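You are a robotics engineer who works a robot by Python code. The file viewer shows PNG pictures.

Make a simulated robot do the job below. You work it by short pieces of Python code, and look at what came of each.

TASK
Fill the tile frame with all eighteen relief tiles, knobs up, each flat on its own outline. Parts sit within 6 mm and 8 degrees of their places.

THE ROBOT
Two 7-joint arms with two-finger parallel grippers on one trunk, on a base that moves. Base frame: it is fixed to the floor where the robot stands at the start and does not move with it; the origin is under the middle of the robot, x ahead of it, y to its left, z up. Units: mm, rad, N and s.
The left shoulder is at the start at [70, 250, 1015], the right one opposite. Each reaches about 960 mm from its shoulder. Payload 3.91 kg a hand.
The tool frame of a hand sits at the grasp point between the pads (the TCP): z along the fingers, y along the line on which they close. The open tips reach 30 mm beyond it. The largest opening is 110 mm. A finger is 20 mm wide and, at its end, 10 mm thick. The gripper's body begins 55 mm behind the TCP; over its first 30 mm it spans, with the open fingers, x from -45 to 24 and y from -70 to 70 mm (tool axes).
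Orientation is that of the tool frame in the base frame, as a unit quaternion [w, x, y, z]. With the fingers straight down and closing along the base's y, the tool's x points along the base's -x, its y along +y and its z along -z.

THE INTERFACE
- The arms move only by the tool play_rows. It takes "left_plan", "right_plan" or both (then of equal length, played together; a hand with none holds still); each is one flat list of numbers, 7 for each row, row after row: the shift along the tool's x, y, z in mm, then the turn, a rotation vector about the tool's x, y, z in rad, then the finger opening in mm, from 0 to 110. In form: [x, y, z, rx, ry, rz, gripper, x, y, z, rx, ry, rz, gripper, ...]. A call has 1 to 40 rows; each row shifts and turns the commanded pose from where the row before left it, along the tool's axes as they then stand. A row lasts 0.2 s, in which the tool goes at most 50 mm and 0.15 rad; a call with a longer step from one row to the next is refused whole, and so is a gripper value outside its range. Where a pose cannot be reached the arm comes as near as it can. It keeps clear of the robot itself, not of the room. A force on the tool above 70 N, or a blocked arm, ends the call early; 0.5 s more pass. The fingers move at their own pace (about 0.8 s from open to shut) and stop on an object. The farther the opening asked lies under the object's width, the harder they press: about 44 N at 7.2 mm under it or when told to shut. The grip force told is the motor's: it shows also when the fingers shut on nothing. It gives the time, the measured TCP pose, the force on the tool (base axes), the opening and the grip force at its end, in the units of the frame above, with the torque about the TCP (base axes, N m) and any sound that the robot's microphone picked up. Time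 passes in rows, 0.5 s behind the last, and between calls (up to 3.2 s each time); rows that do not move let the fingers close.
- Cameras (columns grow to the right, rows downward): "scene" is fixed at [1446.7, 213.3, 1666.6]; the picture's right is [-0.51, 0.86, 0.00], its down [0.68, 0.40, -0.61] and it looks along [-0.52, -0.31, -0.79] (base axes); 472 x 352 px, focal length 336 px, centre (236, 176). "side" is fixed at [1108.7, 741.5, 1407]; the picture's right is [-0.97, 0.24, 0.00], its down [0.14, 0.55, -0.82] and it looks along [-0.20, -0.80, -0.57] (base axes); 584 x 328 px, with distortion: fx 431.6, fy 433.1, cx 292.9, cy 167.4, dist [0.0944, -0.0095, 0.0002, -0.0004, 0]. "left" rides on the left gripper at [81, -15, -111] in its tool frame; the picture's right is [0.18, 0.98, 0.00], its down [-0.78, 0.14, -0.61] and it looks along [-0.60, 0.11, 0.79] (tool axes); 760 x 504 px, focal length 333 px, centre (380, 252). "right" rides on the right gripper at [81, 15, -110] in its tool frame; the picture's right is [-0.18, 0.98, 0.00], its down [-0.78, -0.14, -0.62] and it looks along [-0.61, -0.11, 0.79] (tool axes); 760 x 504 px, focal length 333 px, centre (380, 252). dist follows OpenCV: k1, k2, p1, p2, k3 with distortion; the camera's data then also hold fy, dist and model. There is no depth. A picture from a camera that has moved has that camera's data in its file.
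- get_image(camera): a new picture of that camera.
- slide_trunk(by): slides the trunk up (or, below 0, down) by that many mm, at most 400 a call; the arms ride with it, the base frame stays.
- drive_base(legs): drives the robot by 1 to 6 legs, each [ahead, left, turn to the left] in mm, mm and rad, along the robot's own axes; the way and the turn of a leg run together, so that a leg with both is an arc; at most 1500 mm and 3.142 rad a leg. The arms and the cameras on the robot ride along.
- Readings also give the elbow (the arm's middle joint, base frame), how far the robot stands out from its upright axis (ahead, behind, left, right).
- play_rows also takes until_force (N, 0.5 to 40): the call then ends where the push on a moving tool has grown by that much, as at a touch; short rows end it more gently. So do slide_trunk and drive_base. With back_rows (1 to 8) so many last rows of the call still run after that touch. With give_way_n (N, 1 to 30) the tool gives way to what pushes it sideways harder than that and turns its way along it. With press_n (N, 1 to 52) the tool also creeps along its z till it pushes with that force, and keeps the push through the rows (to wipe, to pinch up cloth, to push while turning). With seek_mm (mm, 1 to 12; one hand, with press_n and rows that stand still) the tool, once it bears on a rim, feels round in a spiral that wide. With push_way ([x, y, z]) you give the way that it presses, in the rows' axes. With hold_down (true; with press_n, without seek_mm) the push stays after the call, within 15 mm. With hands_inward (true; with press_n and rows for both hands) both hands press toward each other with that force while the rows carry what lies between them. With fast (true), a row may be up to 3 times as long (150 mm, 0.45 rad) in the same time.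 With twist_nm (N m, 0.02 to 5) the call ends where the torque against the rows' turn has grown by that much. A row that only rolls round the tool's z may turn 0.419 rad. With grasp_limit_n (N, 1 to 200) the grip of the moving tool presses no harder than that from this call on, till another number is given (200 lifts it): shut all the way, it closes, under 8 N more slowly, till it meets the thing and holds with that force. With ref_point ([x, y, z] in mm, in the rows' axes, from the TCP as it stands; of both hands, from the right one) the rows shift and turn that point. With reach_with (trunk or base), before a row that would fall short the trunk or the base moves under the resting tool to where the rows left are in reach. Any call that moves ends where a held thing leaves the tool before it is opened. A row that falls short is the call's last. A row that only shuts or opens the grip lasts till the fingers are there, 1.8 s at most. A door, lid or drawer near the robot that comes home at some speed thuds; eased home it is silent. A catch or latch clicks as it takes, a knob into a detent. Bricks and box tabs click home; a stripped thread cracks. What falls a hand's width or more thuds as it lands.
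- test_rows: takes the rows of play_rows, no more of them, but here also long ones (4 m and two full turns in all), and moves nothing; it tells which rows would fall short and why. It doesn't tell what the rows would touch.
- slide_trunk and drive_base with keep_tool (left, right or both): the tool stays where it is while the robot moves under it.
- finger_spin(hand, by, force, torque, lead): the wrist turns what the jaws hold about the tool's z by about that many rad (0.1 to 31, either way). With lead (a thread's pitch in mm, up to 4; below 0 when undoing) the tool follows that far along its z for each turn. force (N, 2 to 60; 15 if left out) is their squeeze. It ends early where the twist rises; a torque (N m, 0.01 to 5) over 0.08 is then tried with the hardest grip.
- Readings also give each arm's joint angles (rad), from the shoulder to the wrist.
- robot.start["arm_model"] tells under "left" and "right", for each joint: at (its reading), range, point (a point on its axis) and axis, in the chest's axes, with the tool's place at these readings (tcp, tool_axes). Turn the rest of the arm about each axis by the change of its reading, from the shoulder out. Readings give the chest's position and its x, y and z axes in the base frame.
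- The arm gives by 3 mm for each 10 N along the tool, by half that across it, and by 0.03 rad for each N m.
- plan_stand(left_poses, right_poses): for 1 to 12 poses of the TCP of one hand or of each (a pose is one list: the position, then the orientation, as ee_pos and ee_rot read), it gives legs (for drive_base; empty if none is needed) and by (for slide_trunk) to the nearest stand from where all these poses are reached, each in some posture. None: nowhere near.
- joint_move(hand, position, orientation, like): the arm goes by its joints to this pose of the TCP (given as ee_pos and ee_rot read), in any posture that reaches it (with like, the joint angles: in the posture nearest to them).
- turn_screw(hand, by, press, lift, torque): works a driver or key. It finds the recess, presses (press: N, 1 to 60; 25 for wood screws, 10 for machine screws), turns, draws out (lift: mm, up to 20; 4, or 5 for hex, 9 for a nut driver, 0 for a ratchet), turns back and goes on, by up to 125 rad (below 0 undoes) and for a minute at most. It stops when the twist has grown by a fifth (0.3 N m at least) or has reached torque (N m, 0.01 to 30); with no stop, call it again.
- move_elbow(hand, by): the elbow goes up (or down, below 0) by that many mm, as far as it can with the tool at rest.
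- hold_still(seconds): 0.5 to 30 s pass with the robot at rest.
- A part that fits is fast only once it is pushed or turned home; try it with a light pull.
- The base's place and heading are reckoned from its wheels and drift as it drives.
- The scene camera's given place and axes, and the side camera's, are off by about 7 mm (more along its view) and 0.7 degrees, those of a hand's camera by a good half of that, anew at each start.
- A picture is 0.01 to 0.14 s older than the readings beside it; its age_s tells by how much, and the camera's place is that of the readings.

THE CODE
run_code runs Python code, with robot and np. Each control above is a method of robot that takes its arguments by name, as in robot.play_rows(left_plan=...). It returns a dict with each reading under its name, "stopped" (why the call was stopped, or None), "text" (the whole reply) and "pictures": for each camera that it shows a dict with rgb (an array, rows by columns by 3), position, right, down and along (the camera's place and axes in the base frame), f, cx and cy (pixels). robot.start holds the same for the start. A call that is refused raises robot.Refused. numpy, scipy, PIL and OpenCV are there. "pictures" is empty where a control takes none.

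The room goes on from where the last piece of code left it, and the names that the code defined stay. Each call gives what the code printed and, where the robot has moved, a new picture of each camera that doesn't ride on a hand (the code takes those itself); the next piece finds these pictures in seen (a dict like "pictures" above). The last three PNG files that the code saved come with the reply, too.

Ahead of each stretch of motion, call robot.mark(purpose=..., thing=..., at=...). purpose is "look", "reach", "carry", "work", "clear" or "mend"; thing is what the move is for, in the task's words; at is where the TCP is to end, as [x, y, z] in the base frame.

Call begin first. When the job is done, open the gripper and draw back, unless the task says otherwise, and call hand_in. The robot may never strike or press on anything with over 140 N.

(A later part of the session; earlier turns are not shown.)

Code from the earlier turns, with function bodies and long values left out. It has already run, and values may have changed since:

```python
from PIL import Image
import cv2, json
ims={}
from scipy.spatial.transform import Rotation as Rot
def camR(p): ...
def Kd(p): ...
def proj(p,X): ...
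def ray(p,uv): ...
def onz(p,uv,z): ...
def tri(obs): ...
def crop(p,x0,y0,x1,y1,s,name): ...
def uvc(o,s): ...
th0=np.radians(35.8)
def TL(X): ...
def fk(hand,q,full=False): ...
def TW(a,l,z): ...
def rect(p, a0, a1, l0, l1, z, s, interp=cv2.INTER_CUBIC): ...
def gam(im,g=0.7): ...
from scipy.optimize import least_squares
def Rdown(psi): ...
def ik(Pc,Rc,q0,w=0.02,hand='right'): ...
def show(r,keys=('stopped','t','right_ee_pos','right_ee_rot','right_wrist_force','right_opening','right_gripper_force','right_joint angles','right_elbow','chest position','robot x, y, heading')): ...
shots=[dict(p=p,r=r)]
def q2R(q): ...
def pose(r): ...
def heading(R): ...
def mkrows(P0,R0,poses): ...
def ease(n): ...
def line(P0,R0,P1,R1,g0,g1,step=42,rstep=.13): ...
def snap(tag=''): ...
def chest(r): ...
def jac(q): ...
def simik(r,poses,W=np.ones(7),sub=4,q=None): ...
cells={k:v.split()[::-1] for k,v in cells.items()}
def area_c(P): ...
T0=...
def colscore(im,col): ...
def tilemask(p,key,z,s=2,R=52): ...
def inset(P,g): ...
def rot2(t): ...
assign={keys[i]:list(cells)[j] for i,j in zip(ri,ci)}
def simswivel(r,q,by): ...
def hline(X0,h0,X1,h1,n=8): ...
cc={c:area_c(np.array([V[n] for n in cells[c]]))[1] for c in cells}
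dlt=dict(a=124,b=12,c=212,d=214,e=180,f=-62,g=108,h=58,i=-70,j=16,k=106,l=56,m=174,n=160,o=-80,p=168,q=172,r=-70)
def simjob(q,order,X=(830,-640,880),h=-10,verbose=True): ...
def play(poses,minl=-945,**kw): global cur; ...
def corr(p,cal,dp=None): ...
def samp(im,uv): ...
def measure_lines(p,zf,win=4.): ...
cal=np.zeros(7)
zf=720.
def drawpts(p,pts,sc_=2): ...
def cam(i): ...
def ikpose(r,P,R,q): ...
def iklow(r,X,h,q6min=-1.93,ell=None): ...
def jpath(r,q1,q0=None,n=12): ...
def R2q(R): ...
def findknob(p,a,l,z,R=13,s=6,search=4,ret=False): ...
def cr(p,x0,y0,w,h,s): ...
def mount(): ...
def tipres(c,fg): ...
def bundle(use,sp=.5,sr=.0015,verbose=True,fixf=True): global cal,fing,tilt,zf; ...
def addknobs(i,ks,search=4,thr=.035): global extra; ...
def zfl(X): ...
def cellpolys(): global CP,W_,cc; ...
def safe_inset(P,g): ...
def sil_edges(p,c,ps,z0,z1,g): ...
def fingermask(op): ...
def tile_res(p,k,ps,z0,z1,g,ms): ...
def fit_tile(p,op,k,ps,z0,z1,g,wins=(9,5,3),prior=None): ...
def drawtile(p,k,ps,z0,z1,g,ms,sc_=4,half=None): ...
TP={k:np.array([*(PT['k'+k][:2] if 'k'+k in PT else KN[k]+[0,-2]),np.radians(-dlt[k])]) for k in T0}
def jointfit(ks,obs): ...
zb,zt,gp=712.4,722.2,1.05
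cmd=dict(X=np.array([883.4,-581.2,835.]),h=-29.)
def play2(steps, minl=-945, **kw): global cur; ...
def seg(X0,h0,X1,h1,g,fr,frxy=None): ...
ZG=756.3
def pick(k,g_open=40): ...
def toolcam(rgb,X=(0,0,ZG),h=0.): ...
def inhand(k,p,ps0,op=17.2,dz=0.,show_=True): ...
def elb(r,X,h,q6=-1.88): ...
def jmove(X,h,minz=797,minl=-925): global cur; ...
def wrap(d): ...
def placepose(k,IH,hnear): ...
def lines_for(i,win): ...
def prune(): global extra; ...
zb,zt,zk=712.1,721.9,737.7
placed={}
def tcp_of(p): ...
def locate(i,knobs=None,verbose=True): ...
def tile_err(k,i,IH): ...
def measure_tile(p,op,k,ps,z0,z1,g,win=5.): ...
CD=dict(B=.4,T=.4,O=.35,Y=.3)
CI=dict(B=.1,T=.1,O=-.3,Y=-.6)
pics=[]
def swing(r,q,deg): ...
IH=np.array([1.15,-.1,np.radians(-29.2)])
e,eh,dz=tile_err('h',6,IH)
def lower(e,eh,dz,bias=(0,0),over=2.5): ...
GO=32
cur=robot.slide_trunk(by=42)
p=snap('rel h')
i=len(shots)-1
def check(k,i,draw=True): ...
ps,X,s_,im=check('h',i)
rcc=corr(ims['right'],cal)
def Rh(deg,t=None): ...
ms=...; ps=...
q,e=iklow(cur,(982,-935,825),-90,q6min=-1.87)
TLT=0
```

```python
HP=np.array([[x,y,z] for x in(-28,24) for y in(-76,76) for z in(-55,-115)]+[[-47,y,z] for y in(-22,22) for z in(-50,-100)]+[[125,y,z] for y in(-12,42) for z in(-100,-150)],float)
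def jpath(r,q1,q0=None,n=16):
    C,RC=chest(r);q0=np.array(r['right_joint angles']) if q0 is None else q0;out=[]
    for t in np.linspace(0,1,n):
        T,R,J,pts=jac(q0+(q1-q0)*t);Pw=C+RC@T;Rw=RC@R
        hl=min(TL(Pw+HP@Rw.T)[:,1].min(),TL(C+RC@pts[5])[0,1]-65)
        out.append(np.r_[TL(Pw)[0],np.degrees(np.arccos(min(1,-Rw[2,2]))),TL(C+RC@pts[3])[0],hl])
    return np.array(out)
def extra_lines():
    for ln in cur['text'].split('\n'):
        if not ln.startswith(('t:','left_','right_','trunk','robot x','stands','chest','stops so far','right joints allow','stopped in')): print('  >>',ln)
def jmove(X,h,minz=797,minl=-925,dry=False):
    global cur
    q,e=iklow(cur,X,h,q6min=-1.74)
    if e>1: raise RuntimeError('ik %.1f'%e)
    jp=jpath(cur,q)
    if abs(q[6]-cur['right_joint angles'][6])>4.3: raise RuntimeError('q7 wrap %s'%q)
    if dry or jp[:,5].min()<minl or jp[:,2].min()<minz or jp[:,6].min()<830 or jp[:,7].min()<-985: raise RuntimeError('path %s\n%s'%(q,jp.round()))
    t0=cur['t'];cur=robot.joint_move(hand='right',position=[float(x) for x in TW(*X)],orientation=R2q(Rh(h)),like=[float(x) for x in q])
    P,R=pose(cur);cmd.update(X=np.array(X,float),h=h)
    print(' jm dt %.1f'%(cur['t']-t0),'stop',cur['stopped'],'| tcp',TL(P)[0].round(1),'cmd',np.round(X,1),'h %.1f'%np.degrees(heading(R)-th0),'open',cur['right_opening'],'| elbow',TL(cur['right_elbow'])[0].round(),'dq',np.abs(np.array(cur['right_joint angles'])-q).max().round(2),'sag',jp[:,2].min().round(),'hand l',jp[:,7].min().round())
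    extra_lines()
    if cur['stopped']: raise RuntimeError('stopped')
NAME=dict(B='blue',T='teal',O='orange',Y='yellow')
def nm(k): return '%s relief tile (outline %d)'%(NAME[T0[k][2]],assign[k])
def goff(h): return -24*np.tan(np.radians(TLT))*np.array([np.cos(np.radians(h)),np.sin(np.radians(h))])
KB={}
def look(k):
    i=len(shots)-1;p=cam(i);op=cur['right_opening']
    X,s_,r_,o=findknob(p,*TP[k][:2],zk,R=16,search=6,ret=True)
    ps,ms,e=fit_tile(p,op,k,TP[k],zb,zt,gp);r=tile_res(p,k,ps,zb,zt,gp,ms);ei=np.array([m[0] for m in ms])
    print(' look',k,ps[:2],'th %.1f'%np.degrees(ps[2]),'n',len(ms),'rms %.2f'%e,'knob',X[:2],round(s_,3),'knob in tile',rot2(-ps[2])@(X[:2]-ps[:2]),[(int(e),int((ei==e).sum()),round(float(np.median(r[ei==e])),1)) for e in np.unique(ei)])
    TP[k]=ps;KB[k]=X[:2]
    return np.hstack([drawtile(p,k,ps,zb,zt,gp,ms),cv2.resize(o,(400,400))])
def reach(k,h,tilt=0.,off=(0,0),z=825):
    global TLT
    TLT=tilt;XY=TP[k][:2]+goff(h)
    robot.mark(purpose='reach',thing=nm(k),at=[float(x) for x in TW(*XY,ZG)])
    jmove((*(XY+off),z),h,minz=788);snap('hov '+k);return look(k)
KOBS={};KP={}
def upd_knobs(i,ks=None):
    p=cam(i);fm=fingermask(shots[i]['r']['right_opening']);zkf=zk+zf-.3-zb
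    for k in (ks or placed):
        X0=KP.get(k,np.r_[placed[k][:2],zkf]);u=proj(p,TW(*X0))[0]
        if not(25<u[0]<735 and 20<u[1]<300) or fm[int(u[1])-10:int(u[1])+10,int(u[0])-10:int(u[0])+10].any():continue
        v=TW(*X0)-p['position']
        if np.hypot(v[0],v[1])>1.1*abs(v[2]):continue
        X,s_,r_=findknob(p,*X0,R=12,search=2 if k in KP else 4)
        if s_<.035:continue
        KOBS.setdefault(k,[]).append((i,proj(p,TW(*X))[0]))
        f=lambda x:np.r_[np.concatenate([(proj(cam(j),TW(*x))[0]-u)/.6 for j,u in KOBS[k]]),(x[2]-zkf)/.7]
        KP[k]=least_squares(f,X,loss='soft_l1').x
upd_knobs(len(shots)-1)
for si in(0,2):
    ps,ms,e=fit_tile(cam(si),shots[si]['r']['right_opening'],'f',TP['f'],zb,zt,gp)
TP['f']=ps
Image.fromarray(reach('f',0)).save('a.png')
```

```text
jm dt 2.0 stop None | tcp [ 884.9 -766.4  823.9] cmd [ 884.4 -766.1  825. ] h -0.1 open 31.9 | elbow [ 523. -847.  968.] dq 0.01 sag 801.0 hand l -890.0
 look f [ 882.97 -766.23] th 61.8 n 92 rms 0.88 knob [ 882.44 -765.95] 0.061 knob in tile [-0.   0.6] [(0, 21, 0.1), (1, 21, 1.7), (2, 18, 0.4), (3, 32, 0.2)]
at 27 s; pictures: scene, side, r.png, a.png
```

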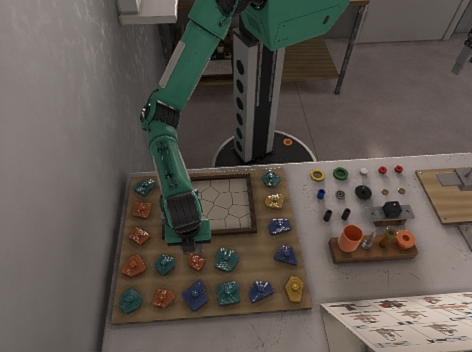

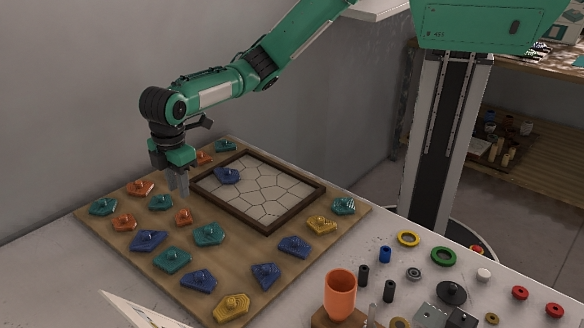

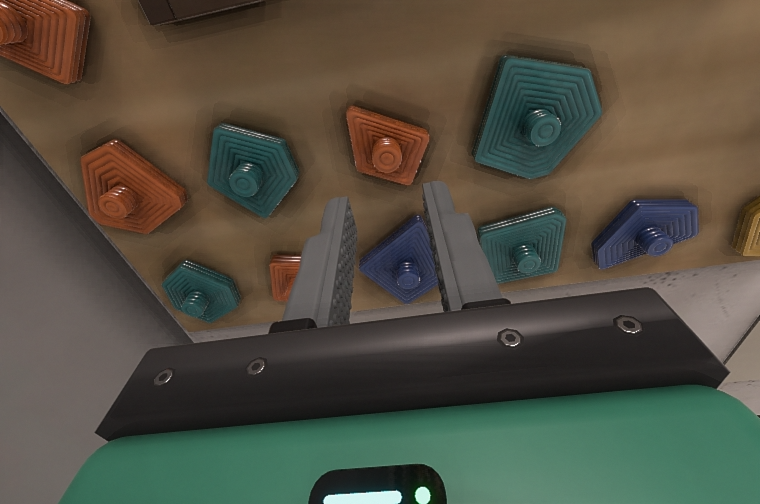

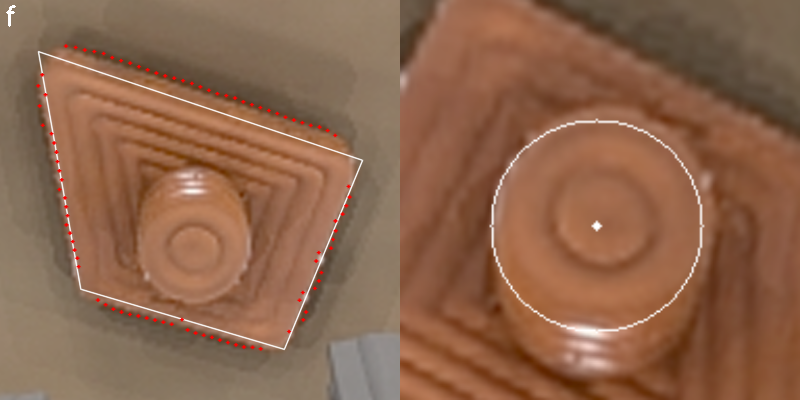

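```python
MY=np.array([.299,.587,.114]);MC=np.array([[-.169,-.331,.5],[.5,-.419,-.081]])
MODE='mix'
def measure_tile(p,op,k,ps,z0,z1,g,win=5.):
    c=assign[k];col=T0[k][2];im=p['rgb'].astype(np.float32);fm=fingermask(op);out=[]
    for ei,(a,b,z,n) in enumerate(sil_edges(p,c,ps,z0,z1,g)):
        Ln=np.linalg.norm(b-a)
        if Ln<8:continue
        t=np.arange(3.5,Ln-3.4,1.5)/Ln;X=a+(b-a)*t[:,None];uv=proj(p,TW(X[:,0],X[:,1],np.full(len(t),z)))
        ue=proj(p,TW([a[0],b[0],a[0]+n[0]],[a[1],b[1],a[1]+n[1]],[z]*3));d=ue[1]-ue[0];d/=np.linalg.norm(d);nn=np.array([-d[1],d[0]])
        if nn@(ue[2]-ue[0])<0:nn=-nn
        W=win+5;s=np.arange(-W,W+.01,.25);G=uv[:,None,:]+s[None,:,None]*nn
        pr=np.maximum(0,sum(samp(im,G+d*o) for o in(-2.4,-1.6,-.8,0,.8,1.6,2.4))/7)
        for i in range(len(uv)):
            if G[i].min()<2 or G[i,:,0].max()>757 or G[i,:,1].max()>500:continue
            cs=colscore(pr[i],col);cum=np.r_[0,np.cumsum(cs)];jj=np.arange(19,len(s)-19)
            inn=(cum[jj-3]-cum[jj-17])/14;outr=(cum[jj+18]-cum[jj+4])/14;j0=np.argmax(inn-outr);j=jj[j0]
            if j0 in(0,len(jj)-1) or inn[j0]-outr[j0]<CD[col] or inn[j0]<CI[col]:continue
            gg=G[i,j-14:j+15].round().astype(int)
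            if fm[gg[:,1],gg[:,0]].any():continue
            ch=pr[i]@MC.T;ci,co=ch[j-19:j-10].mean(0),ch[j+11:j+20].mean(0);dc=ci-co
            if dc@dc<25:continue
            u=(ch-co)@dc/(dc@dc);jj=np.arange(j-10,j+10);cr_=jj[(u[jj]>.5)&(u[jj+1]<=.5)]
            if len(cr_)!=1:continue
            j=cr_[0];s0=s[j]+.25*(u[j]-.5)/(u[j]-u[j+1])
            if MODE!='chroma':
                Y=pr[i]@MY;jj=np.arange(max(5,j-7),min(len(s)-5,j+8));gY=(Y[jj+3]-Y[jj-3])
                sg=np.sign(Y[j+6:j+12].mean()-np.median(Y[j-12:j-5])) if j>=12 and j+12<len(s) else 0
                gY=gY*sg;m=np.argmax(gY)
                if 0<m<len(jj)-1 and gY[m]>10:
                    s0=s[jj[m]]+.25*.5*(gY[m-1]-gY[m+1])/(gY[m-1]-2*gY[m]+gY[m+1]-1e-9)
                elif MODE=='lum':continue
            out.append((ei,uv[i]+nn*s0))
    return out
i=len(shots)-1;pics=[]
for MODE in('chroma','lum','mix'):
    for k in 'fge':
        p=cam(i);ps,ms,e=fit_tile(p,32,k,TP[k],zb,zt,gp);s=least_squares(lambda x:tile_res(p,k,x[:3],zb,zt,x[3],ms),np.r_[ps,gp],loss='cauchy',f_scale=.3)
        ei=np.array([m[0] for m in ms]);print(MODE,k,s.x[:2],'%.1f'%np.degrees(s.x[2]),'g %.2f'%s.x[3],len(ms),'rms %.2f'%s.fun.std(),[(int(e),int((ei==e).sum()),round(float(np.median(s.fun[ei==e])),1)) for e in np.unique(ei)],findknob(p,*ps[:2],zk)[0][:2])
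        if MODE!='lum':pics.append(drawtile(p,k,s.x[:3],zb,zt,s.x[3],ms))
    for j in(4,5,6):
        pc=toolcam(shots[j]['p']['rgb']);ps,ms,e=fit_tile(pc,17.2,'h',[1.1,0,np.radians(-29.2)],zb,zt,gp);s=least_squares(lambda x:tile_res(pc,'h',x[:3],zb,zt,x[3],ms),np.r_[ps,gp],loss='cauchy',f_scale=.3)
        ei=np.array([m[0] for m in ms]);print(MODE,'h in hand',s.x[:2],'%.1f'%np.degrees(s.x[2]),'g %.2f'%s.x[3],len(ms),'rms %.2f'%s.fun.std(),[(int(e),int((ei==e).sum()),round(float(np.median(s.fun[ei==e])),1)) for e in np.unique(ei)])
Image.fromarray(np.vstack([np.hstack(pics[:3]),np.hstack(pics[3:])])).save('a.png')
```

```text
chroma f [ 883.6  -766.66] 62.2 g 0.93 94 rms 0.17 [(0, 22, -0.1), (1, 21, 0.2), (2, 19, -0.1), (3, 32, 0.1)] [ 882.41 -766.05]
chroma g [ 884.14 -675.81] -107.5 g 1.27 123 rms 0.31 [(0, 4, -0.2), (1, 25, 0.0), (2, 15, 0.3), (3, 28, -0.2), (4, 27, 0.1), (5, 24, -0.0)] [ 883.48 -675.63]
chroma e [ 883.44 -857.44] -181.4 g 1.12 89 rms 0.13 [(0, 25, -0.0), (1, 24, 0.0), (2, 12, -0.1), (3, 5, 0.4), (4, 23, 0.0)] [ 882.17 -857.01]
chroma h in hand [ 0.91 -0.23] -29.2 g 1.23 57 rms 0.19 [(1, 18, 0.0), (2, 35, 0.0), (3, 2, -1.0), (5, 2, 0.1)]
chroma h in hand [ 0.93 -0.18] -29.1 g 1.30 76 rms 0.23 [(1, 18, -0.0), (2, 35, 0.0), (3, 7, -0.8), (4, 14, 0.0), (5, 2, -0.1)]
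chroma h in hand [ 0.94 -0.31] -29.1 g 1.28 77 rms 0.24 [(1, 18, -0.1), (2, 35, 0.0), (3, 7, -0.8), (4, 15, 0.0), (5, 2, 0.0)]
lum f [ 883.59 -766.69] 62.2 g 0.78 94 rms 0.09 [(0, 22, -0.1), (1, 21, 0.1), (2, 19, -0.1), (3, 32, 0.0)] [ 882.35 -766.09]
lum g [ 884.04 -675.69] -108.2 g 1.23 76 rms 0.30 [(0, 4, -0.1), (1, 14, -0.2), (2, 15, 0.0), (3, 8, 0.3), (4, 11, -0.3), (5, 24, 0.1)] [ 883.52 -675.78]
lum e [ 885.91 -859.46] -181.4 g 1.52 56 rms 0.19 [(1, 22, -0.0), (3, 21, -0.0), (4, 13, 0.0)] [ 882.09 -856.9 ]
lum h in hand [0.47 0.27] -29.1 g 1.87 48 rms 0.18 [(1, 15, -0.0), (2, 30, 0.0), (3, 2, -0.1), (5, 1, 0.9)]
lum h in hand [ 1.1 -0.1] -29.2 g 1.21 70 rms 0.13 [(1, 14, -0.0), (2, 35, 0.0), (3, 7, -0.2), (4, 12, 0.1), (5, 2, -0.2)]
lum h in hand [ 0.93 -0.08] -29.1 g 1.04 57 rms 0.31 [(1, 7, -0.1), (2, 29, 0.0), (3, 7, -0.5), (4, 12, 0.1), (5, 2, -0.2)]
mix f [ 883.59 -766.69] 62.2 g 0.78 94 rms 0.09 [(0, 22, -0.1), (1, 21, 0.1), (2, 19, -0.1), (3, 32, 0.0)] [ 882.35 -766.09]
mix g [ 884.13 -675.79] -107.8 g 1.30 123 rms 0.48 [(0, 4, -0.1), (1, 25, -0.0), (2, 15, 0.2), (3, 28, -0.2), (4, 27, 0.1), (5, 24, 0.0)] [ 883.62 -675.63]
mix e [ 883.67 -857.42] -181.4 g 1.14 89 rms 0.26 [(0, 25, -0.1), (1, 24, 0.1), (2, 12, -0.2), (3, 5, -0.5), (4, 23, 0.1)] [ 882.2  -856.96]
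mix h in hand [ 0.95 -0.05] -29.2 g 1.36 57 rms 0.18 [(1, 18, -0.0), (2, 35, 0.0), (3, 2, -0.6), (5, 2, 0.1)]
mix h in hand [ 1.08 -0.14] -29.2 g 1.23 76 rms 0.16 [(1, 18, -0.0), (2, 35, 0.0), (3, 7, -0.2), (4, 14, 0.1), (5, 2, -0.1)]
mix h in hand [ 0.87 -0.3 ] -29.1 g 1.13 77 rms 0.25 [(1, 18, -0.2), (2, 35, 0.1), (3, 7, -0.6), (4, 15, 0.0), (5, 2, 0.0)]
at 27 s; pictures: a.png
```

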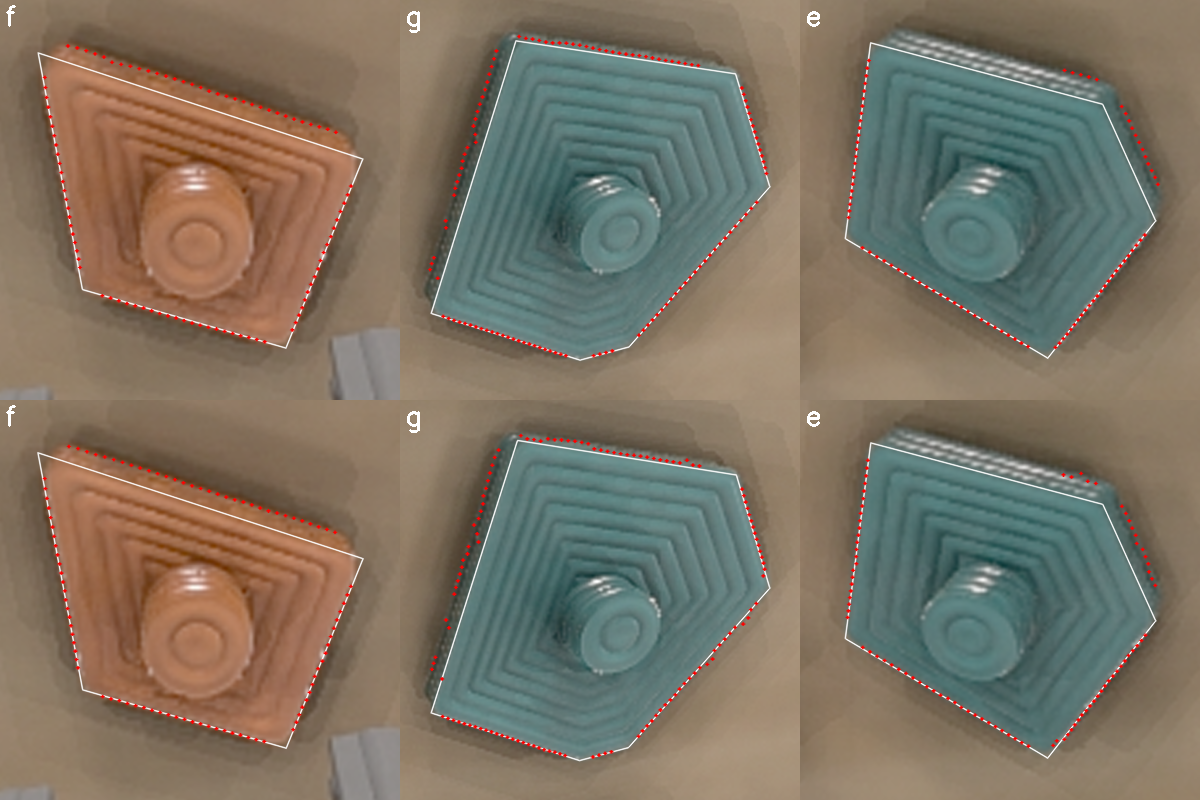

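```python
MODE='chroma';gp=1.15;DZ=-1.
def inhand(k,p,ps0,verbose=True):
    pc=toolcam(p['rgb']);op=cur['right_opening'];ps=np.array(ps0,float);z0,z1=zb+DZ,zt+DZ
    for w in(12,6,3):
        ms=measure_tile(pc,op,k,ps,z0,z1,gp,w)
        if len(ms)<8:break
        ps=least_squares(lambda x:np.r_[tile_res(pc,k,x,z0,z1,gp,ms),np.full(6,(x[1]+.15)*.7),(x[0]-ps0[0])*.2],ps,loss='cauchy',f_scale=.4 if w<7 else 2).x
    r_=tile_res(pc,k,ps,z0,z1,gp,ms);ei=np.array([m[0] for m in ms]);e=float(np.sqrt(np.mean(r_**2))) if len(ms) else 9
    if verbose:print(' inhand',k,ps[:2],'th %.1f'%np.degrees(ps[2]),'(exp %.1f)'%np.degrees(ps0[2]),'n',len(ms),'rms %.2f'%e,[(int(e),int((ei==e).sum()),round(float(np.median(r_[ei==e])),1)) for e in np.unique(ei)])
    return ps,drawtile(pc,k,ps,z0,z1,gp,ms),len(ms),e
def tile_err(k,i,IH):
    P,R=tcp_of(cam(i));loc=Rh(0).T@(TW(IH[0],IH[1],zb+DZ)-TW(0,0,ZG));X=TL(P+R@loc)[0]
    Rl=R@Rh(0).T@Rdown(th0);h=np.degrees(heading(Rl)-th0);e=X[:2]-cc[assign[k]];eh=wrap(h+np.degrees(IH[2]))
    print(' tcp seen',TL(P)[0],'tilt',np.degrees(TL(Rl[:,2])[0,:2]),'| tile err',e,'%.2f deg'%eh,'bottom above floor %.1f'%(X[2]-zf))
    return e,eh,X[2]-zf
def pick(k):
    h=cmd['h'];X=np.r_[TP[k][:2]+goff(h),ZG];Xu=np.r_[X[:2]+LOFF,820]
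    play2(seg(cmd['X'],h,X,h,GO,[.25,.6,.85,.97,1],[.55,1,1,1,1])+[(X,h,GO),(X,h,10),(X,h,10)]+seg(X,h,Xu,h,10,[.1,.4,.8,1],[0,0,.6,1]))
    if cur['stopped'] or not 15<cur['right_opening']<20: raise RuntimeError('grasp')
LOFF=np.zeros(2);BIAS={}
def bias_for(k):
    b=np.zeros(2);vs=cells[assign[k]]
    for s_,d in(('t',(-1,0)),('b',(1,0)),('l',(0,-1)),('r',(0,1))):
        if any(len(v)==2 and v[0]==s_ for v in vs): b+=.15*np.array(d)
    return b+BIAS.get(k,0)
def carry(k,dl=None,loff=(0,0),zh=815,do_pick=True):
    global IH,LOFF,last
    LOFF=np.array(loff,float);h0=cmd['h']
    if do_pick: pick(k);snap('held '+k)
    exp=np.array([-(rot2(-np.radians(h0))@goff(h0))[0],-.15,np.radians(wrap(np.degrees(TP[k][2])-h0))])
    IH,im1,n,e=inhand(k,shots[-1]['p'],exp)
    if n<15 or e>.8 or abs(IH[2]-exp[2])>.2: Image.fromarray(im1).save('a.png');raise RuntimeError('in-hand fit')
    XY,hp=placepose(k,IH,h0+(dlt[k] if dl is None else dl))
    robot.mark(purpose='carry',thing=nm(k),at=[float(x) for x in TW(*XY,ZG+zf-zb)])
    jmove((*XY,zh),hp);p=snap('place '+k);i=len(shots)-1
    IHb,im2,n2,e2=inhand(k,p,IH)
    if n2>=15 and e2<.6: IH=(IH*n+IHb*n2)/(n+n2)
    locate(i,KP);e,eh,dz=tile_err(k,i,IH)
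    if np.abs(e).max()>4 or abs(eh)>3: raise RuntimeError('large offset')
    X1=np.r_[cmd['X'][:2]-e*.8+bias_for(k),cmd['X'][2]-dz+14];play2(seg(cmd['X'],cmd['h'],X1,cmd['h']-eh*.8,10,[.35,.8,1],[.6,1,1]))
    p=snap('low '+k);i=len(shots)-1;IHc,im3,n3,e3=inhand(k,p,IH);locate(i,KP);last=tile_err(k,i,IH)
    Image.fromarray(np.hstack([im1,im2,im3])).save('a.png')
i=len(shots)-1;look('f');carry('f')
```

```text
look f [ 883.59 -766.64] th 62.3 n 94 rms 0.28 knob [ 882.37 -766.03] 0.061 knob in tile [-0.02  1.37] [(0, 22, 0.1), (1, 21, 0.4), (2, 19, 0.1), (3, 32, 0.3)]
 rows dt 3.0 stop None | tcp [ 883.6 -766.3  820.1] h 0.2 cmd [ 883.6 -766.6  820. ] F [-0.2, 0.4, 0.4] open 16.6 30.2 | elbow [ 524. -847.  969.] pred [ 523. -848.  969.]
 inhand f [ 1.05 -0.56] th 62.2 (exp 62.3) n 50 rms 0.61 [(0, 10, 0.1), (1, 8, 1.4), (3, 32, 0.0)]
 jm dt 2.5 stop None | tcp [ 760.9 -602.3  815.3] cmd [ 760.4 -602.5  815. ] h -62.5 open 16.6 | elbow [ 488. -854.  958.] dq 0.01 sag 818.0 hand l -844.0
 inhand f [ 1.17 -0.43] th 62.5 (exp 62.2) n 51 rms 0.72 [(0, 10, 0.1), (1, 9, 1.7), (3, 32, 0.0)]
 locate 359 line pts on 27 edges; knobs [] dp [ 0.59 -0.42 -0.96] [-0.52 -2.81  0.12] cost 6.7
 tcp seen [ 759.48 -601.81  815.34] tilt [ 0.06 -0.09] | tile err [-0.89  0.6 ] -0.13 deg bottom above floor 51.2
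 rows dt 1.0 stop None | tcp [ 760.1 -603.5  778. ] h -62.4 cmd [ 761.  -603.1  777.8] F [-0.3, -0.5, -1.1] open 16.6 30.1 | elbow [ 480. -846.  949.] pred [ 481. -850.  949.]
 inhand f [ 1.16 -0.46] th 62.4 (exp 62.2) n 51 rms 0.65 [(0, 10, 0.1), (1, 9, 1.6), (3, 32, 0.0)]
 locate 285 line pts on 20 edges; knobs [] dp [ 0.78 -0.53  0.8 ] [-1.5  -1.65  1.33] cost 5.8
 tcp seen [ 760.24 -602.73  777.99] tilt [-0.01 -0.09] | tile err [-0.18 -0.34] -0.07 deg bottom above floor 13.9
at 33 s; pictures: scene, side, r.png, a.png
```

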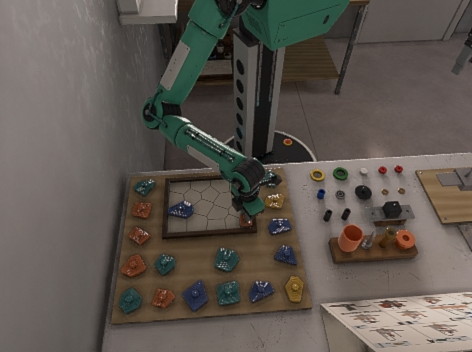

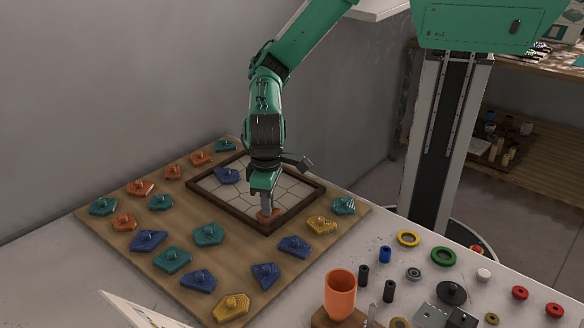

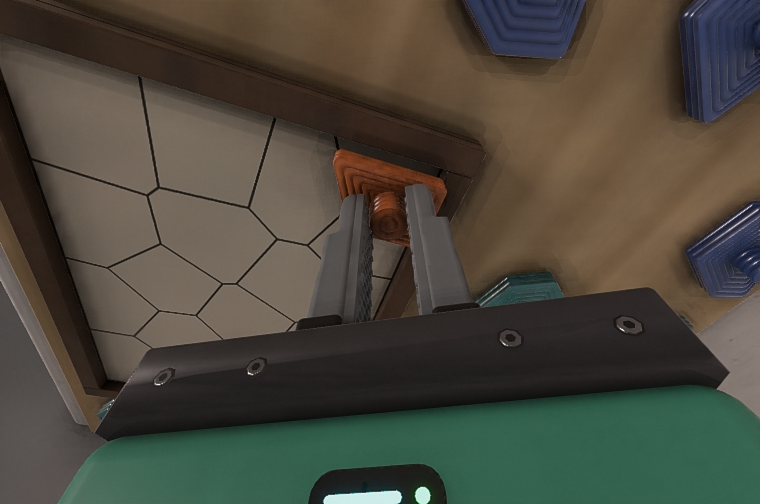

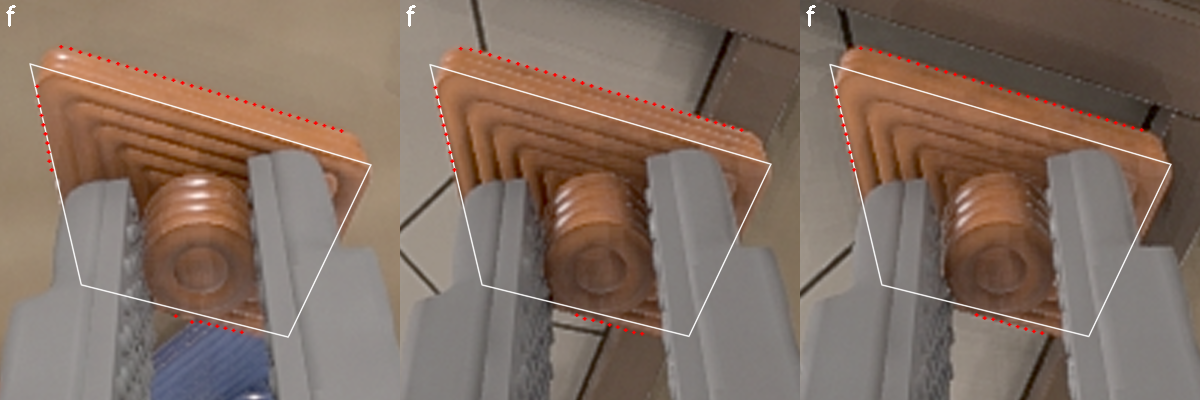

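```python
def setdown(k,nextoff=(0,0),zup=815):
    e,eh,dz=last;over=2.5
    X1=np.r_[cmd['X'][:2]-e+bias_for(k),cmd['X'][2]-dz-over];h1=cmd['h']-eh
    fr=np.array([1.2,3.5,7.5,11.5,dz,dz+over])/(dz+over)
    play2(seg(cmd['X'],cmd['h'],X1,h1,10,fr,[1]*6),until_force=4,minl=-955)
    snap('down '+k);i=len(shots)-1;locate(i,KP);e,eh,dz=tile_err(k,i,IH)
    if dz>2.8 or np.abs(e).max()>1.6:
        crop(shots[-1]['p'],260,80,520,280,4,'a.png');raise RuntimeError('not seated')
    return release(k,e,eh,zup)
def release(k,e,eh,zup=815):
    X=cmd['X'];h=cmd['h'];Xu=np.r_[X[:2],zup]
    robot.mark(purpose='clear',thing=nm(k),at=[float(x) for x in TW(*Xu)])
    play2([(X,h,GO)]+seg(X,h,Xu,h,GO,[.12,.45,.85,1]),minl=-955)
    snap('rel '+k);i=len(shots)-1;locate(i,KP);placed[k]=np.r_[cc[assign[k]]+e,np.radians(eh)]
    ps,X,s_,im=check(k,i);placed[k]=ps;upd_knobs(i);return im
im=setdown('f')
ps,ms,e=fit_tile(cam([j for j,s in enumerate(shots) if s.get('tag')=='hov f'][0]),32,'j',TP['j'],zb,zt,gp);print(ps,np.degrees(ps[2]),len(ms),e);TP['j']=ps
Image.fromarray(im).save('a.png')
TLT=10
try: jmove((*(TP['j'][:2]+goff(-90)+[0,15]),825),-90,dry=True)
except RuntimeError as ex: print(ex)
TLT=0
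```

```text
rows dt 1.9 stop stopped in row 6 (right hand): the force on the tool changed by as much as was asked; the commanded pose now lies on the row's line, as far along as the tool got | tcp [ 761.3 -604.6  764.1] h -61.9 cmd [ 761.  -602.9  761.4] F [1.1, 0.5, 0.8] open 16.6 30.4 | elbow [ 480. -845.  944.] pred [ 478. -845.  945.]
 locate 268 line pts on 19 edges; knobs [] dp [ 0.96 -0.47 -0.15] [-2.05 -1.93  1.11] cost 5.4
 tcp seen [ 760.88 -602.77  764.01] tilt [-0.01 -0.06] | tile err [ 0.46 -0.34] 0.41 deg bottom above floor -0.1
 rows dt 1.7 stop None | tcp [ 761.6 -603.4  814.7] h -61.9 cmd [ 761.3 -604.6  815. ] F [0.5, -0.4, -0.3] open 31.9 0.0 | elbow [ 488. -852.  953.] pred [ 489. -853.  956.]
 locate 357 line pts on 26 edges; knobs [] dp [-0.92 -0.48  0.79] [-0.23 -1.7   1.25] cost 6.6
 placed f off [ 1.04 -1.61] 0.6 deg n 54 rms 0.28 knob off [ 0.64 -0.61] 0.06
[ 982.58 -948.11   -0.26] -15.021958904150937 106 0.45762166683862343
path [ 0.64  0.64  0.53  0.77 -0.05 -1.57  1.21]
[[ 759. -604.  818.    0.  489. -853.  955. -670.]
 [ 799. -627.  824.    4.  499. -847.  956. -687.]
 [ 835. -652.  831.    7.  509. -841.  957. -707.]
 [ 867. -679.  839.    9.  520. -835.  959. -728.]
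 [ 895. -707.  847.   12.  530. -829.  961. -753.]
 [ 919. -736.  854.   13.  540. -823.  963. -779.]
 [ 938. -765.  860.   15.  550. -817.  966. -806.]
 [ 954. -793.  865.   16.  560. -811.  970. -832.]
 [ 966. -820.  868.   16.  569. -806.  974. -858.]
 [ 974. -845.  868.   16.  579. -800.  978. -881.]
 [ 980. -867.  867.   16.  588. -794.  983. -903.]
 [ 983. -887.  863.   15.  598. -789.  988. -922.]
 [ 984. -904.  857.   14.  607. -783.  993. -939.]
 [ 984. -916.  849.   13.  615. -778.  999. -952.]
 [ 982. -925.  839.   11.  624. -772. 1005. -962.]
 [ 979. -930.  828.   10.  633. -767. 1012. -967.]]
at 37 s; pictures: scene, side, r.png, a.png
```

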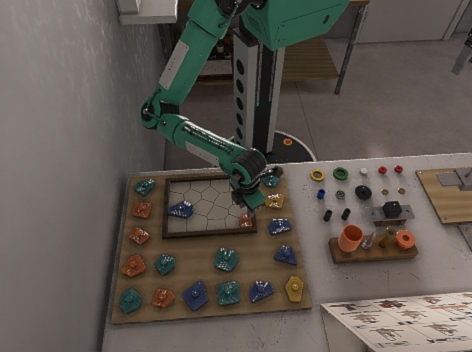

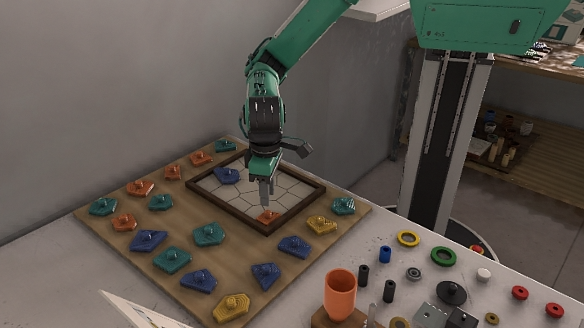

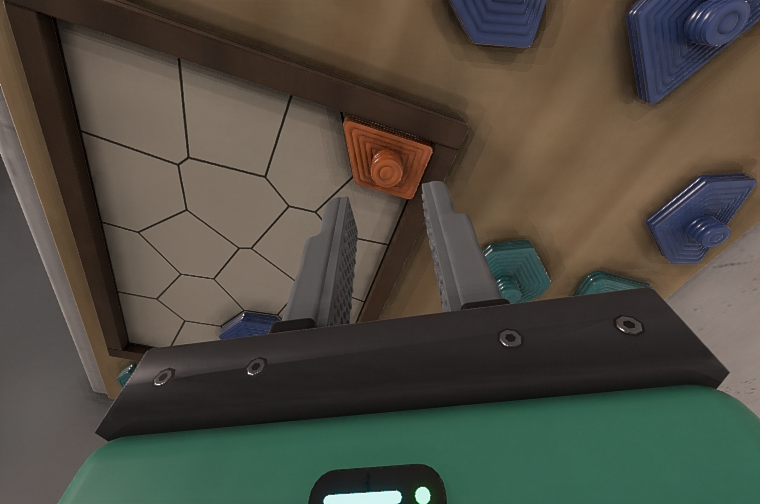

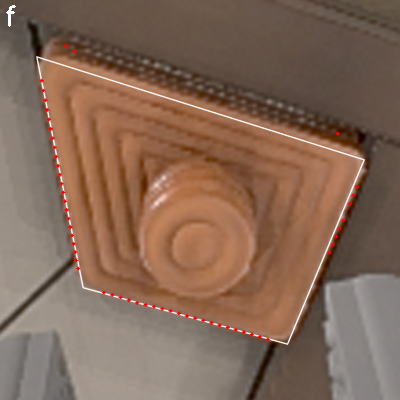

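```python
Image.fromarray(reach('j',-90,10.,off=(0,15))).save('a.png');print(cur['right_joint angles'])
print(robot.test_rows(right_plan=mkrows(TW(*cmd['X']),Rh(-90),[(TW(*(TP['j'][:2]+goff(-90)),ZG),Rh(-90),32)]))['text'])
```

```text
jm dt 2.5 stop None | tcp [ 981.9 -929.1  825.8] cmd [ 982.6 -928.9  825. ] h -90.0 open 31.9 | elbow [ 634. -768. 1009.] dq 0.01 sag 818.0 hand l -967.0
 look j [ 982.9  -947.77] th -14.8 n 107 rms 0.68 knob [ 982.18 -946.91] 0.059 knob in tile [-0.92  0.65] [(0, 12, 0.2), (1, 23, -0.3), (2, 16, -0.0), (3, 16, -0.1), (4, 18, 0.0), (5, 22, -0.4)]
[0.641, 0.635, 0.536, 0.771, -0.056, -1.576, 1.208]
every row is in reach
at 39 s; pictures: scene, side, r.png, a.png
```

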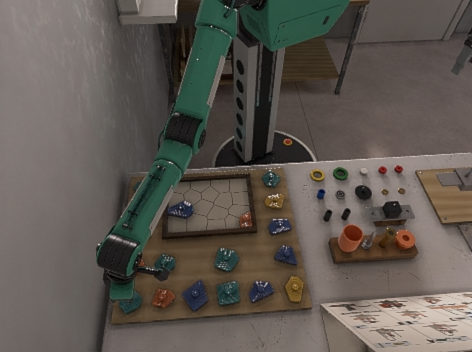

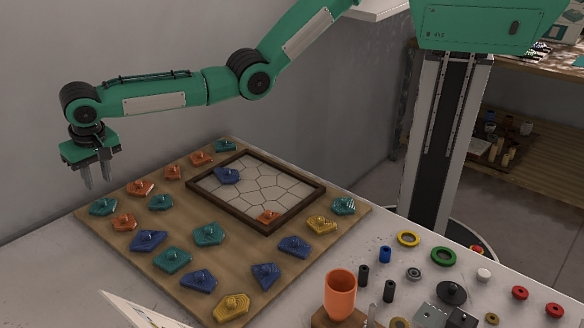

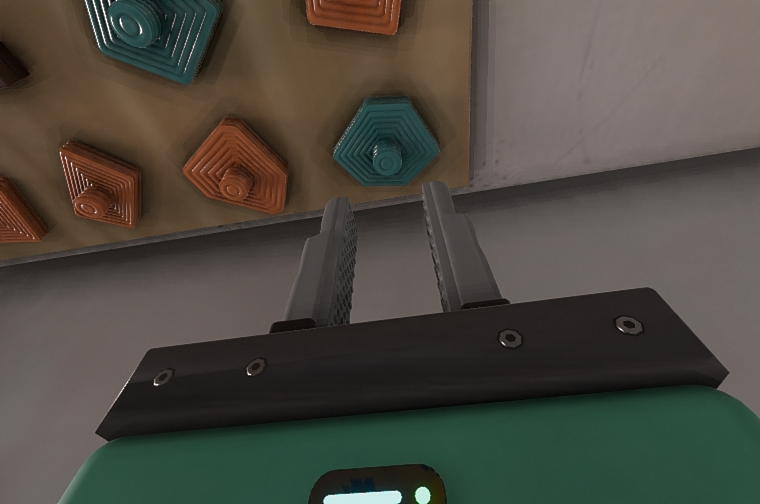

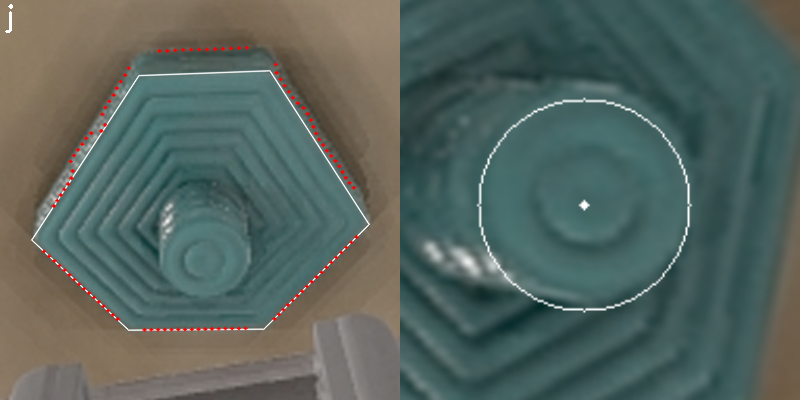

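```python
carry('j',loff=(-10,20))
```

```text
rows dt 3.7 stop None | tcp [ 971.9 -925.6  820.3] h -90.0 cmd [ 972.9 -923.5  820. ] F [-0.7, -0.1, -1.8] open 16.6 33.4 | elbow [ 621. -764.  996.] pred [ 625. -764.  996.]
 inhand j [7.47 1.28] th 75.5 (exp 75.2) n 53 rms 0.47 [(1, 22, -0.1), (3, 9, -1.1), (5, 22, -0.0)]
 jm dt 3.9 stop None | tcp [ 647.3 -770.4  815.3] cmd [ 647.6 -769.3  815. ] h -75.4 open 16.6 | elbow [ 309. -905.  968.] dq 0.03 sag 811.0 hand l -969.0
 inhand j [7.27 1.52] th 76.5 (exp 75.5) n 44 rms 0.56 [(0, 3, 1.7), (1, 23, -0.1), (3, 9, -0.7), (5, 9, -0.2)]
 locate 192 line pts on 13 edges; knobs [] dp [ 2.46 -0.84 -0.4 ] [-1.99 -0.01 -0.24] cost 8.1
 tcp seen [ 648.48 -769.38  814.6 ] tilt [ 0.03 -0.13] | tile err [ 1.03 -0.11] 0.59 deg bottom above floor 50.5
 rows dt 1.1 stop None | tcp [ 648.  -768.5  779.4] h -75.9 cmd [ 646.7 -769.2  778.5] F [-0.4, 0.3, 0.0] open 16.4 33.1 | elbow [ 303. -895.  959.] pred [ 303. -897.  960.]
 inhand j [7.71 1.27] th 75.6 (exp 75.9) n 54 rms 0.55 [(1, 23, -0.1), (3, 9, -1.3), (5, 22, -0.0)]
 locate 172 line pts on 13 edges; knobs [] dp [ 1.25 -0.69  0.09] [-1.14 -0.52 -2.74] cost 7.0
 tcp seen [ 648.56 -769.03  778.6 ] tilt [-0.09 -0.13] | tile err [0.96 0.22] 0.07 deg bottom above floor 14.5
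at 48 s; pictures: scene, side, r.png, a.png
```

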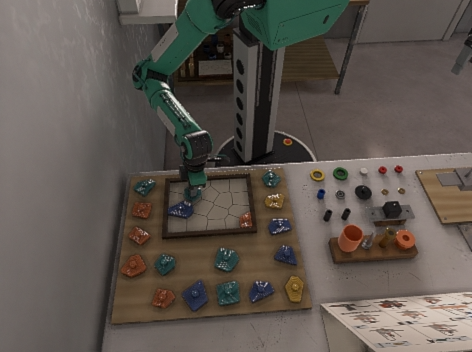

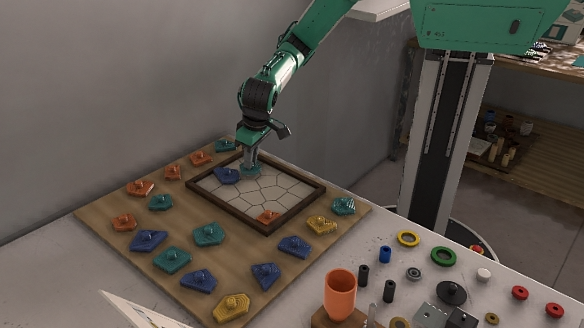

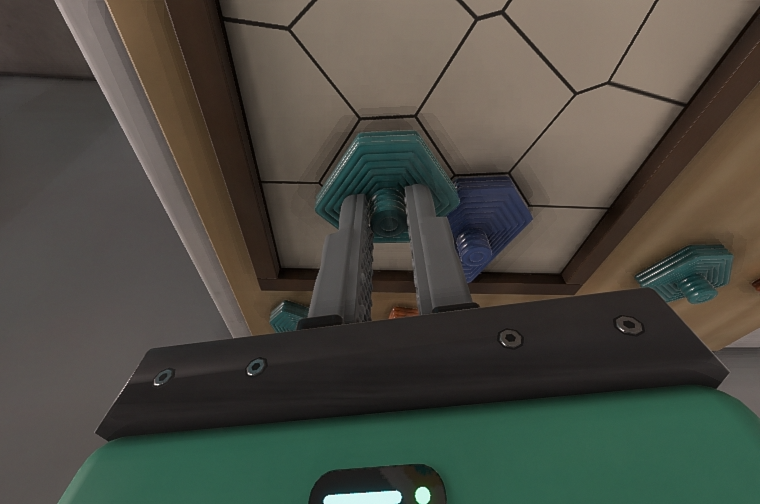

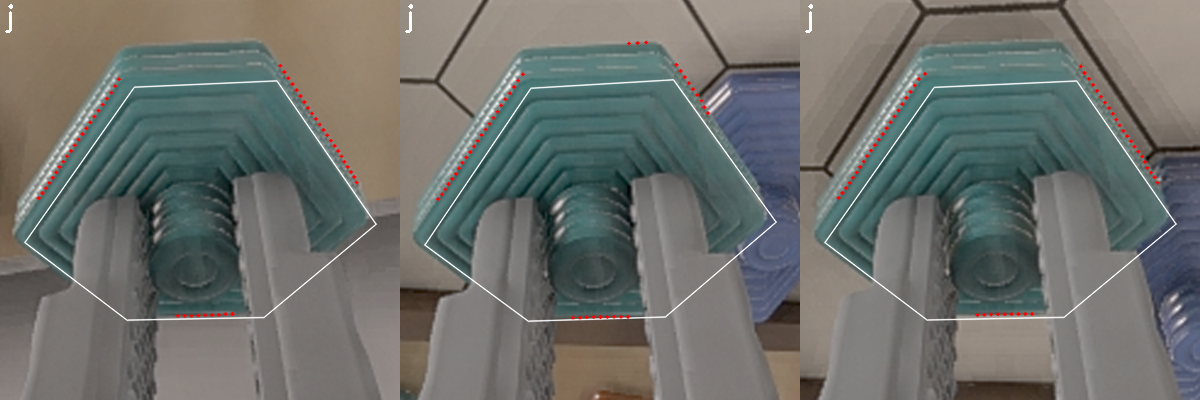

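```python
def measure_tile(p,op,k,ps,z0,z1,g,win=5.):
    c=assign[k];col=T0[k][2];im=p['rgb'].astype(np.float32);fm=fingermask(op);out=[]
    for ei,(a,b,z,n) in enumerate(sil_edges(p,c,ps,z0,z1,g)):
        Ln=np.linalg.norm(b-a)
        if Ln<8:continue
        t=np.arange(3.5,Ln-3.4,1.5)/Ln;X=a+(b-a)*t[:,None];uv=proj(p,TW(X[:,0],X[:,1],np.full(len(t),z)))
        ue=proj(p,TW([a[0],b[0],a[0]+n[0]],[a[1],b[1],a[1]+n[1]],[z]*3));d=ue[1]-ue[0];d/=np.linalg.norm(d);nn=np.array([-d[1],d[0]])
        if nn@(ue[2]-ue[0])<0:nn=-nn
        W=win+5;s=np.arange(-W,W+.01,.25);G=uv[:,None,:]+s[None,:,None]*nn
        pr=np.maximum(0,sum(samp(im,G+d*o) for o in(-2.4,-1.6,-.8,0,.8,1.6,2.4))/7)
        for i in range(len(uv)):
            if G[i].min()<2 or G[i,:,0].max()>757 or G[i,:,1].max()>500:continue
            ch=pr[i]@MC.T;cs=ch@CDIR[col];cum=np.r_[0,np.cumsum(cs)];jj=np.arange(19,len(s)-19)
            inn=(cum[jj-3]-cum[jj-17])/14;outr=(cum[jj+18]-cum[jj+4])/14;j0=np.argmax(inn-outr);j=jj[j0]
            if j0 in(0,len(jj)-1) or inn[j0]-outr[j0]<5 or colscore(pr[i,j-17:j-4].mean(0),col)<CI[col]-.15:continue
            gg=G[i,j-14:j+15].round().astype(int)
            if fm[gg[:,1],gg[:,0]].any():continue
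            ci,co=ch[j-19:j-10].mean(0),ch[j+11:j+20].mean(0);dc=ci-co
            if dc@dc<25:continue
            u=(ch-co)@dc/(dc@dc);jj=np.arange(j-10,j+10);cr_=jj[(u[jj]>.5)&(u[jj+1]<=.5)]
            if len(cr_)!=1:continue
            j=cr_[0];s0=s[j]+.25*(u[j]-.5)/(u[j]-u[j+1])
            mn=pr[i].min(1);Y=pr[i]@MY
            glint=mn[max(0,j-10):j+12].max()>max(np.median(mn[:max(4,j-10)]),np.median(mn[min(j+12,len(s)-4):]))+22
            if glint:continue
            out.append((ei,uv[i]+nn*s0))
    return out
CDIR={}
for col,rgb in dict(B=(43,51,78),T=(38,72,70),O=(127,66,38),Y=(145,107,49)).items():
    v=(np.array(rgb)-np.array([108,95,80]))@MC.T;CDIR[col]=v/np.linalg.norm(v)
def drawtile(p,k,ps,z0,z1,g,ms,sc_=4,half=None):
    Q=inset(CP[assign[k]],g)@rot2(ps[2]).T+ps[:2];u0=proj(p,TW(Q[:,0],Q[:,1],np.full(len(Q),z0)));u1=proj(p,TW(Q[:,0],Q[:,1],np.full(len(Q),z1)))
    c=(np.r_[u0,u1].min(0)+np.r_[u0,u1].max(0))/2;half=half or np.ptp(np.r_[u0,u1],axis=0).max()/2+10;sc_=200/half
    M=np.array([[sc_,0,200-c[0]*sc_],[0,sc_,200-c[1]*sc_]]);im=cv2.warpAffine(gam(p['rgb'],.6),M,(400,400),flags=cv2.INTER_CUBIC)
    f=lambda u:((np.array(u)*sc_+M[:,2])*16).round().astype(np.int32)
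    cv2.polylines(im,[cv2.convexHull(f(np.r_[u0,u1]))],True,(255,255,0),1,cv2.LINE_AA,4)
    for e,u in ms:cv2.circle(im,tuple(f(u).tolist()),20,(255,0,0),-1,cv2.LINE_AA,4)
    cv2.putText(im,k,(5,25),0,.9,(255,255,255),2);return im
def inhand(k,p,ps0,verbose=True):
    pc=toolcam(p['rgb']);op=cur['right_opening'];ps=np.array(ps0,float);ps[1]=-.15;z0,z1=zb+DZ,zt+DZ
    for w in(10,6,4):
        ms=measure_tile(pc,op,k,ps,z0,z1,gp,w)
        if len(ms)<8:break
        ps=least_squares(lambda x:np.r_[tile_res(pc,k,x,z0,z1,gp,ms),np.full(60,(x[1]+.15)*.5),(x[0]-ps0[0])*.2,np.full(10,(x[2]-ps0[2])*3)],ps,loss='cauchy',f_scale=.4 if w<7 else 2).x
    r_=tile_res(pc,k,ps,z0,z1,gp,ms);ei=np.array([m[0] for m in ms]);e=float(np.sqrt(np.mean(r_**2))) if len(ms) else 9
    if verbose:print(' inhand',k,ps[:2],'th %.1f'%np.degrees(ps[2]),'(exp %.1f)'%np.degrees(ps0[2]),'n',len(ms),'rms %.2f'%e,[(int(e),int((ei==e).sum()),round(float(np.median(r_[ei==e])),1)) for e in np.unique(ei)])
    return ps,drawtile(pc,k,ps,z0,z1,gp,ms),len(ms),e
pics=[];R_=[]
for s in shots[-3:]:
    ps,im,n,e=inhand('j',s['p'],[5.5,0,np.radians(75.2)]);pics.append(im);R_.append(ps)
Image.fromarray(np.hstack(pics)).resize((1800,600),Image.BICUBIC).save('a.png')
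```

```text
inhand j [ 5.04 -0.01] th 75.5 (exp 75.2) n 43 rms 0.49 [(0, 12, 0.0), (2, 1, 1.0), (3, 9, 1.0), (5, 21, 0.1)]
 inhand j [ 5.17 -0.13] th 74.5 (exp 75.2) n 30 rms 0.57 [(0, 12, 0.1), (1, 3, 0.0), (2, 1, 1.2), (3, 7, 1.0), (5, 7, 0.1)]
 inhand j [ 5.18 -0.08] th 74.6 (exp 75.2) n 38 rms 0.46 [(0, 11, 0.1), (1, 1, 0.3), (2, 1, 1.2), (3, 9, 0.8), (5, 16, 0.1)]
at 48 s; pictures: a.png
```

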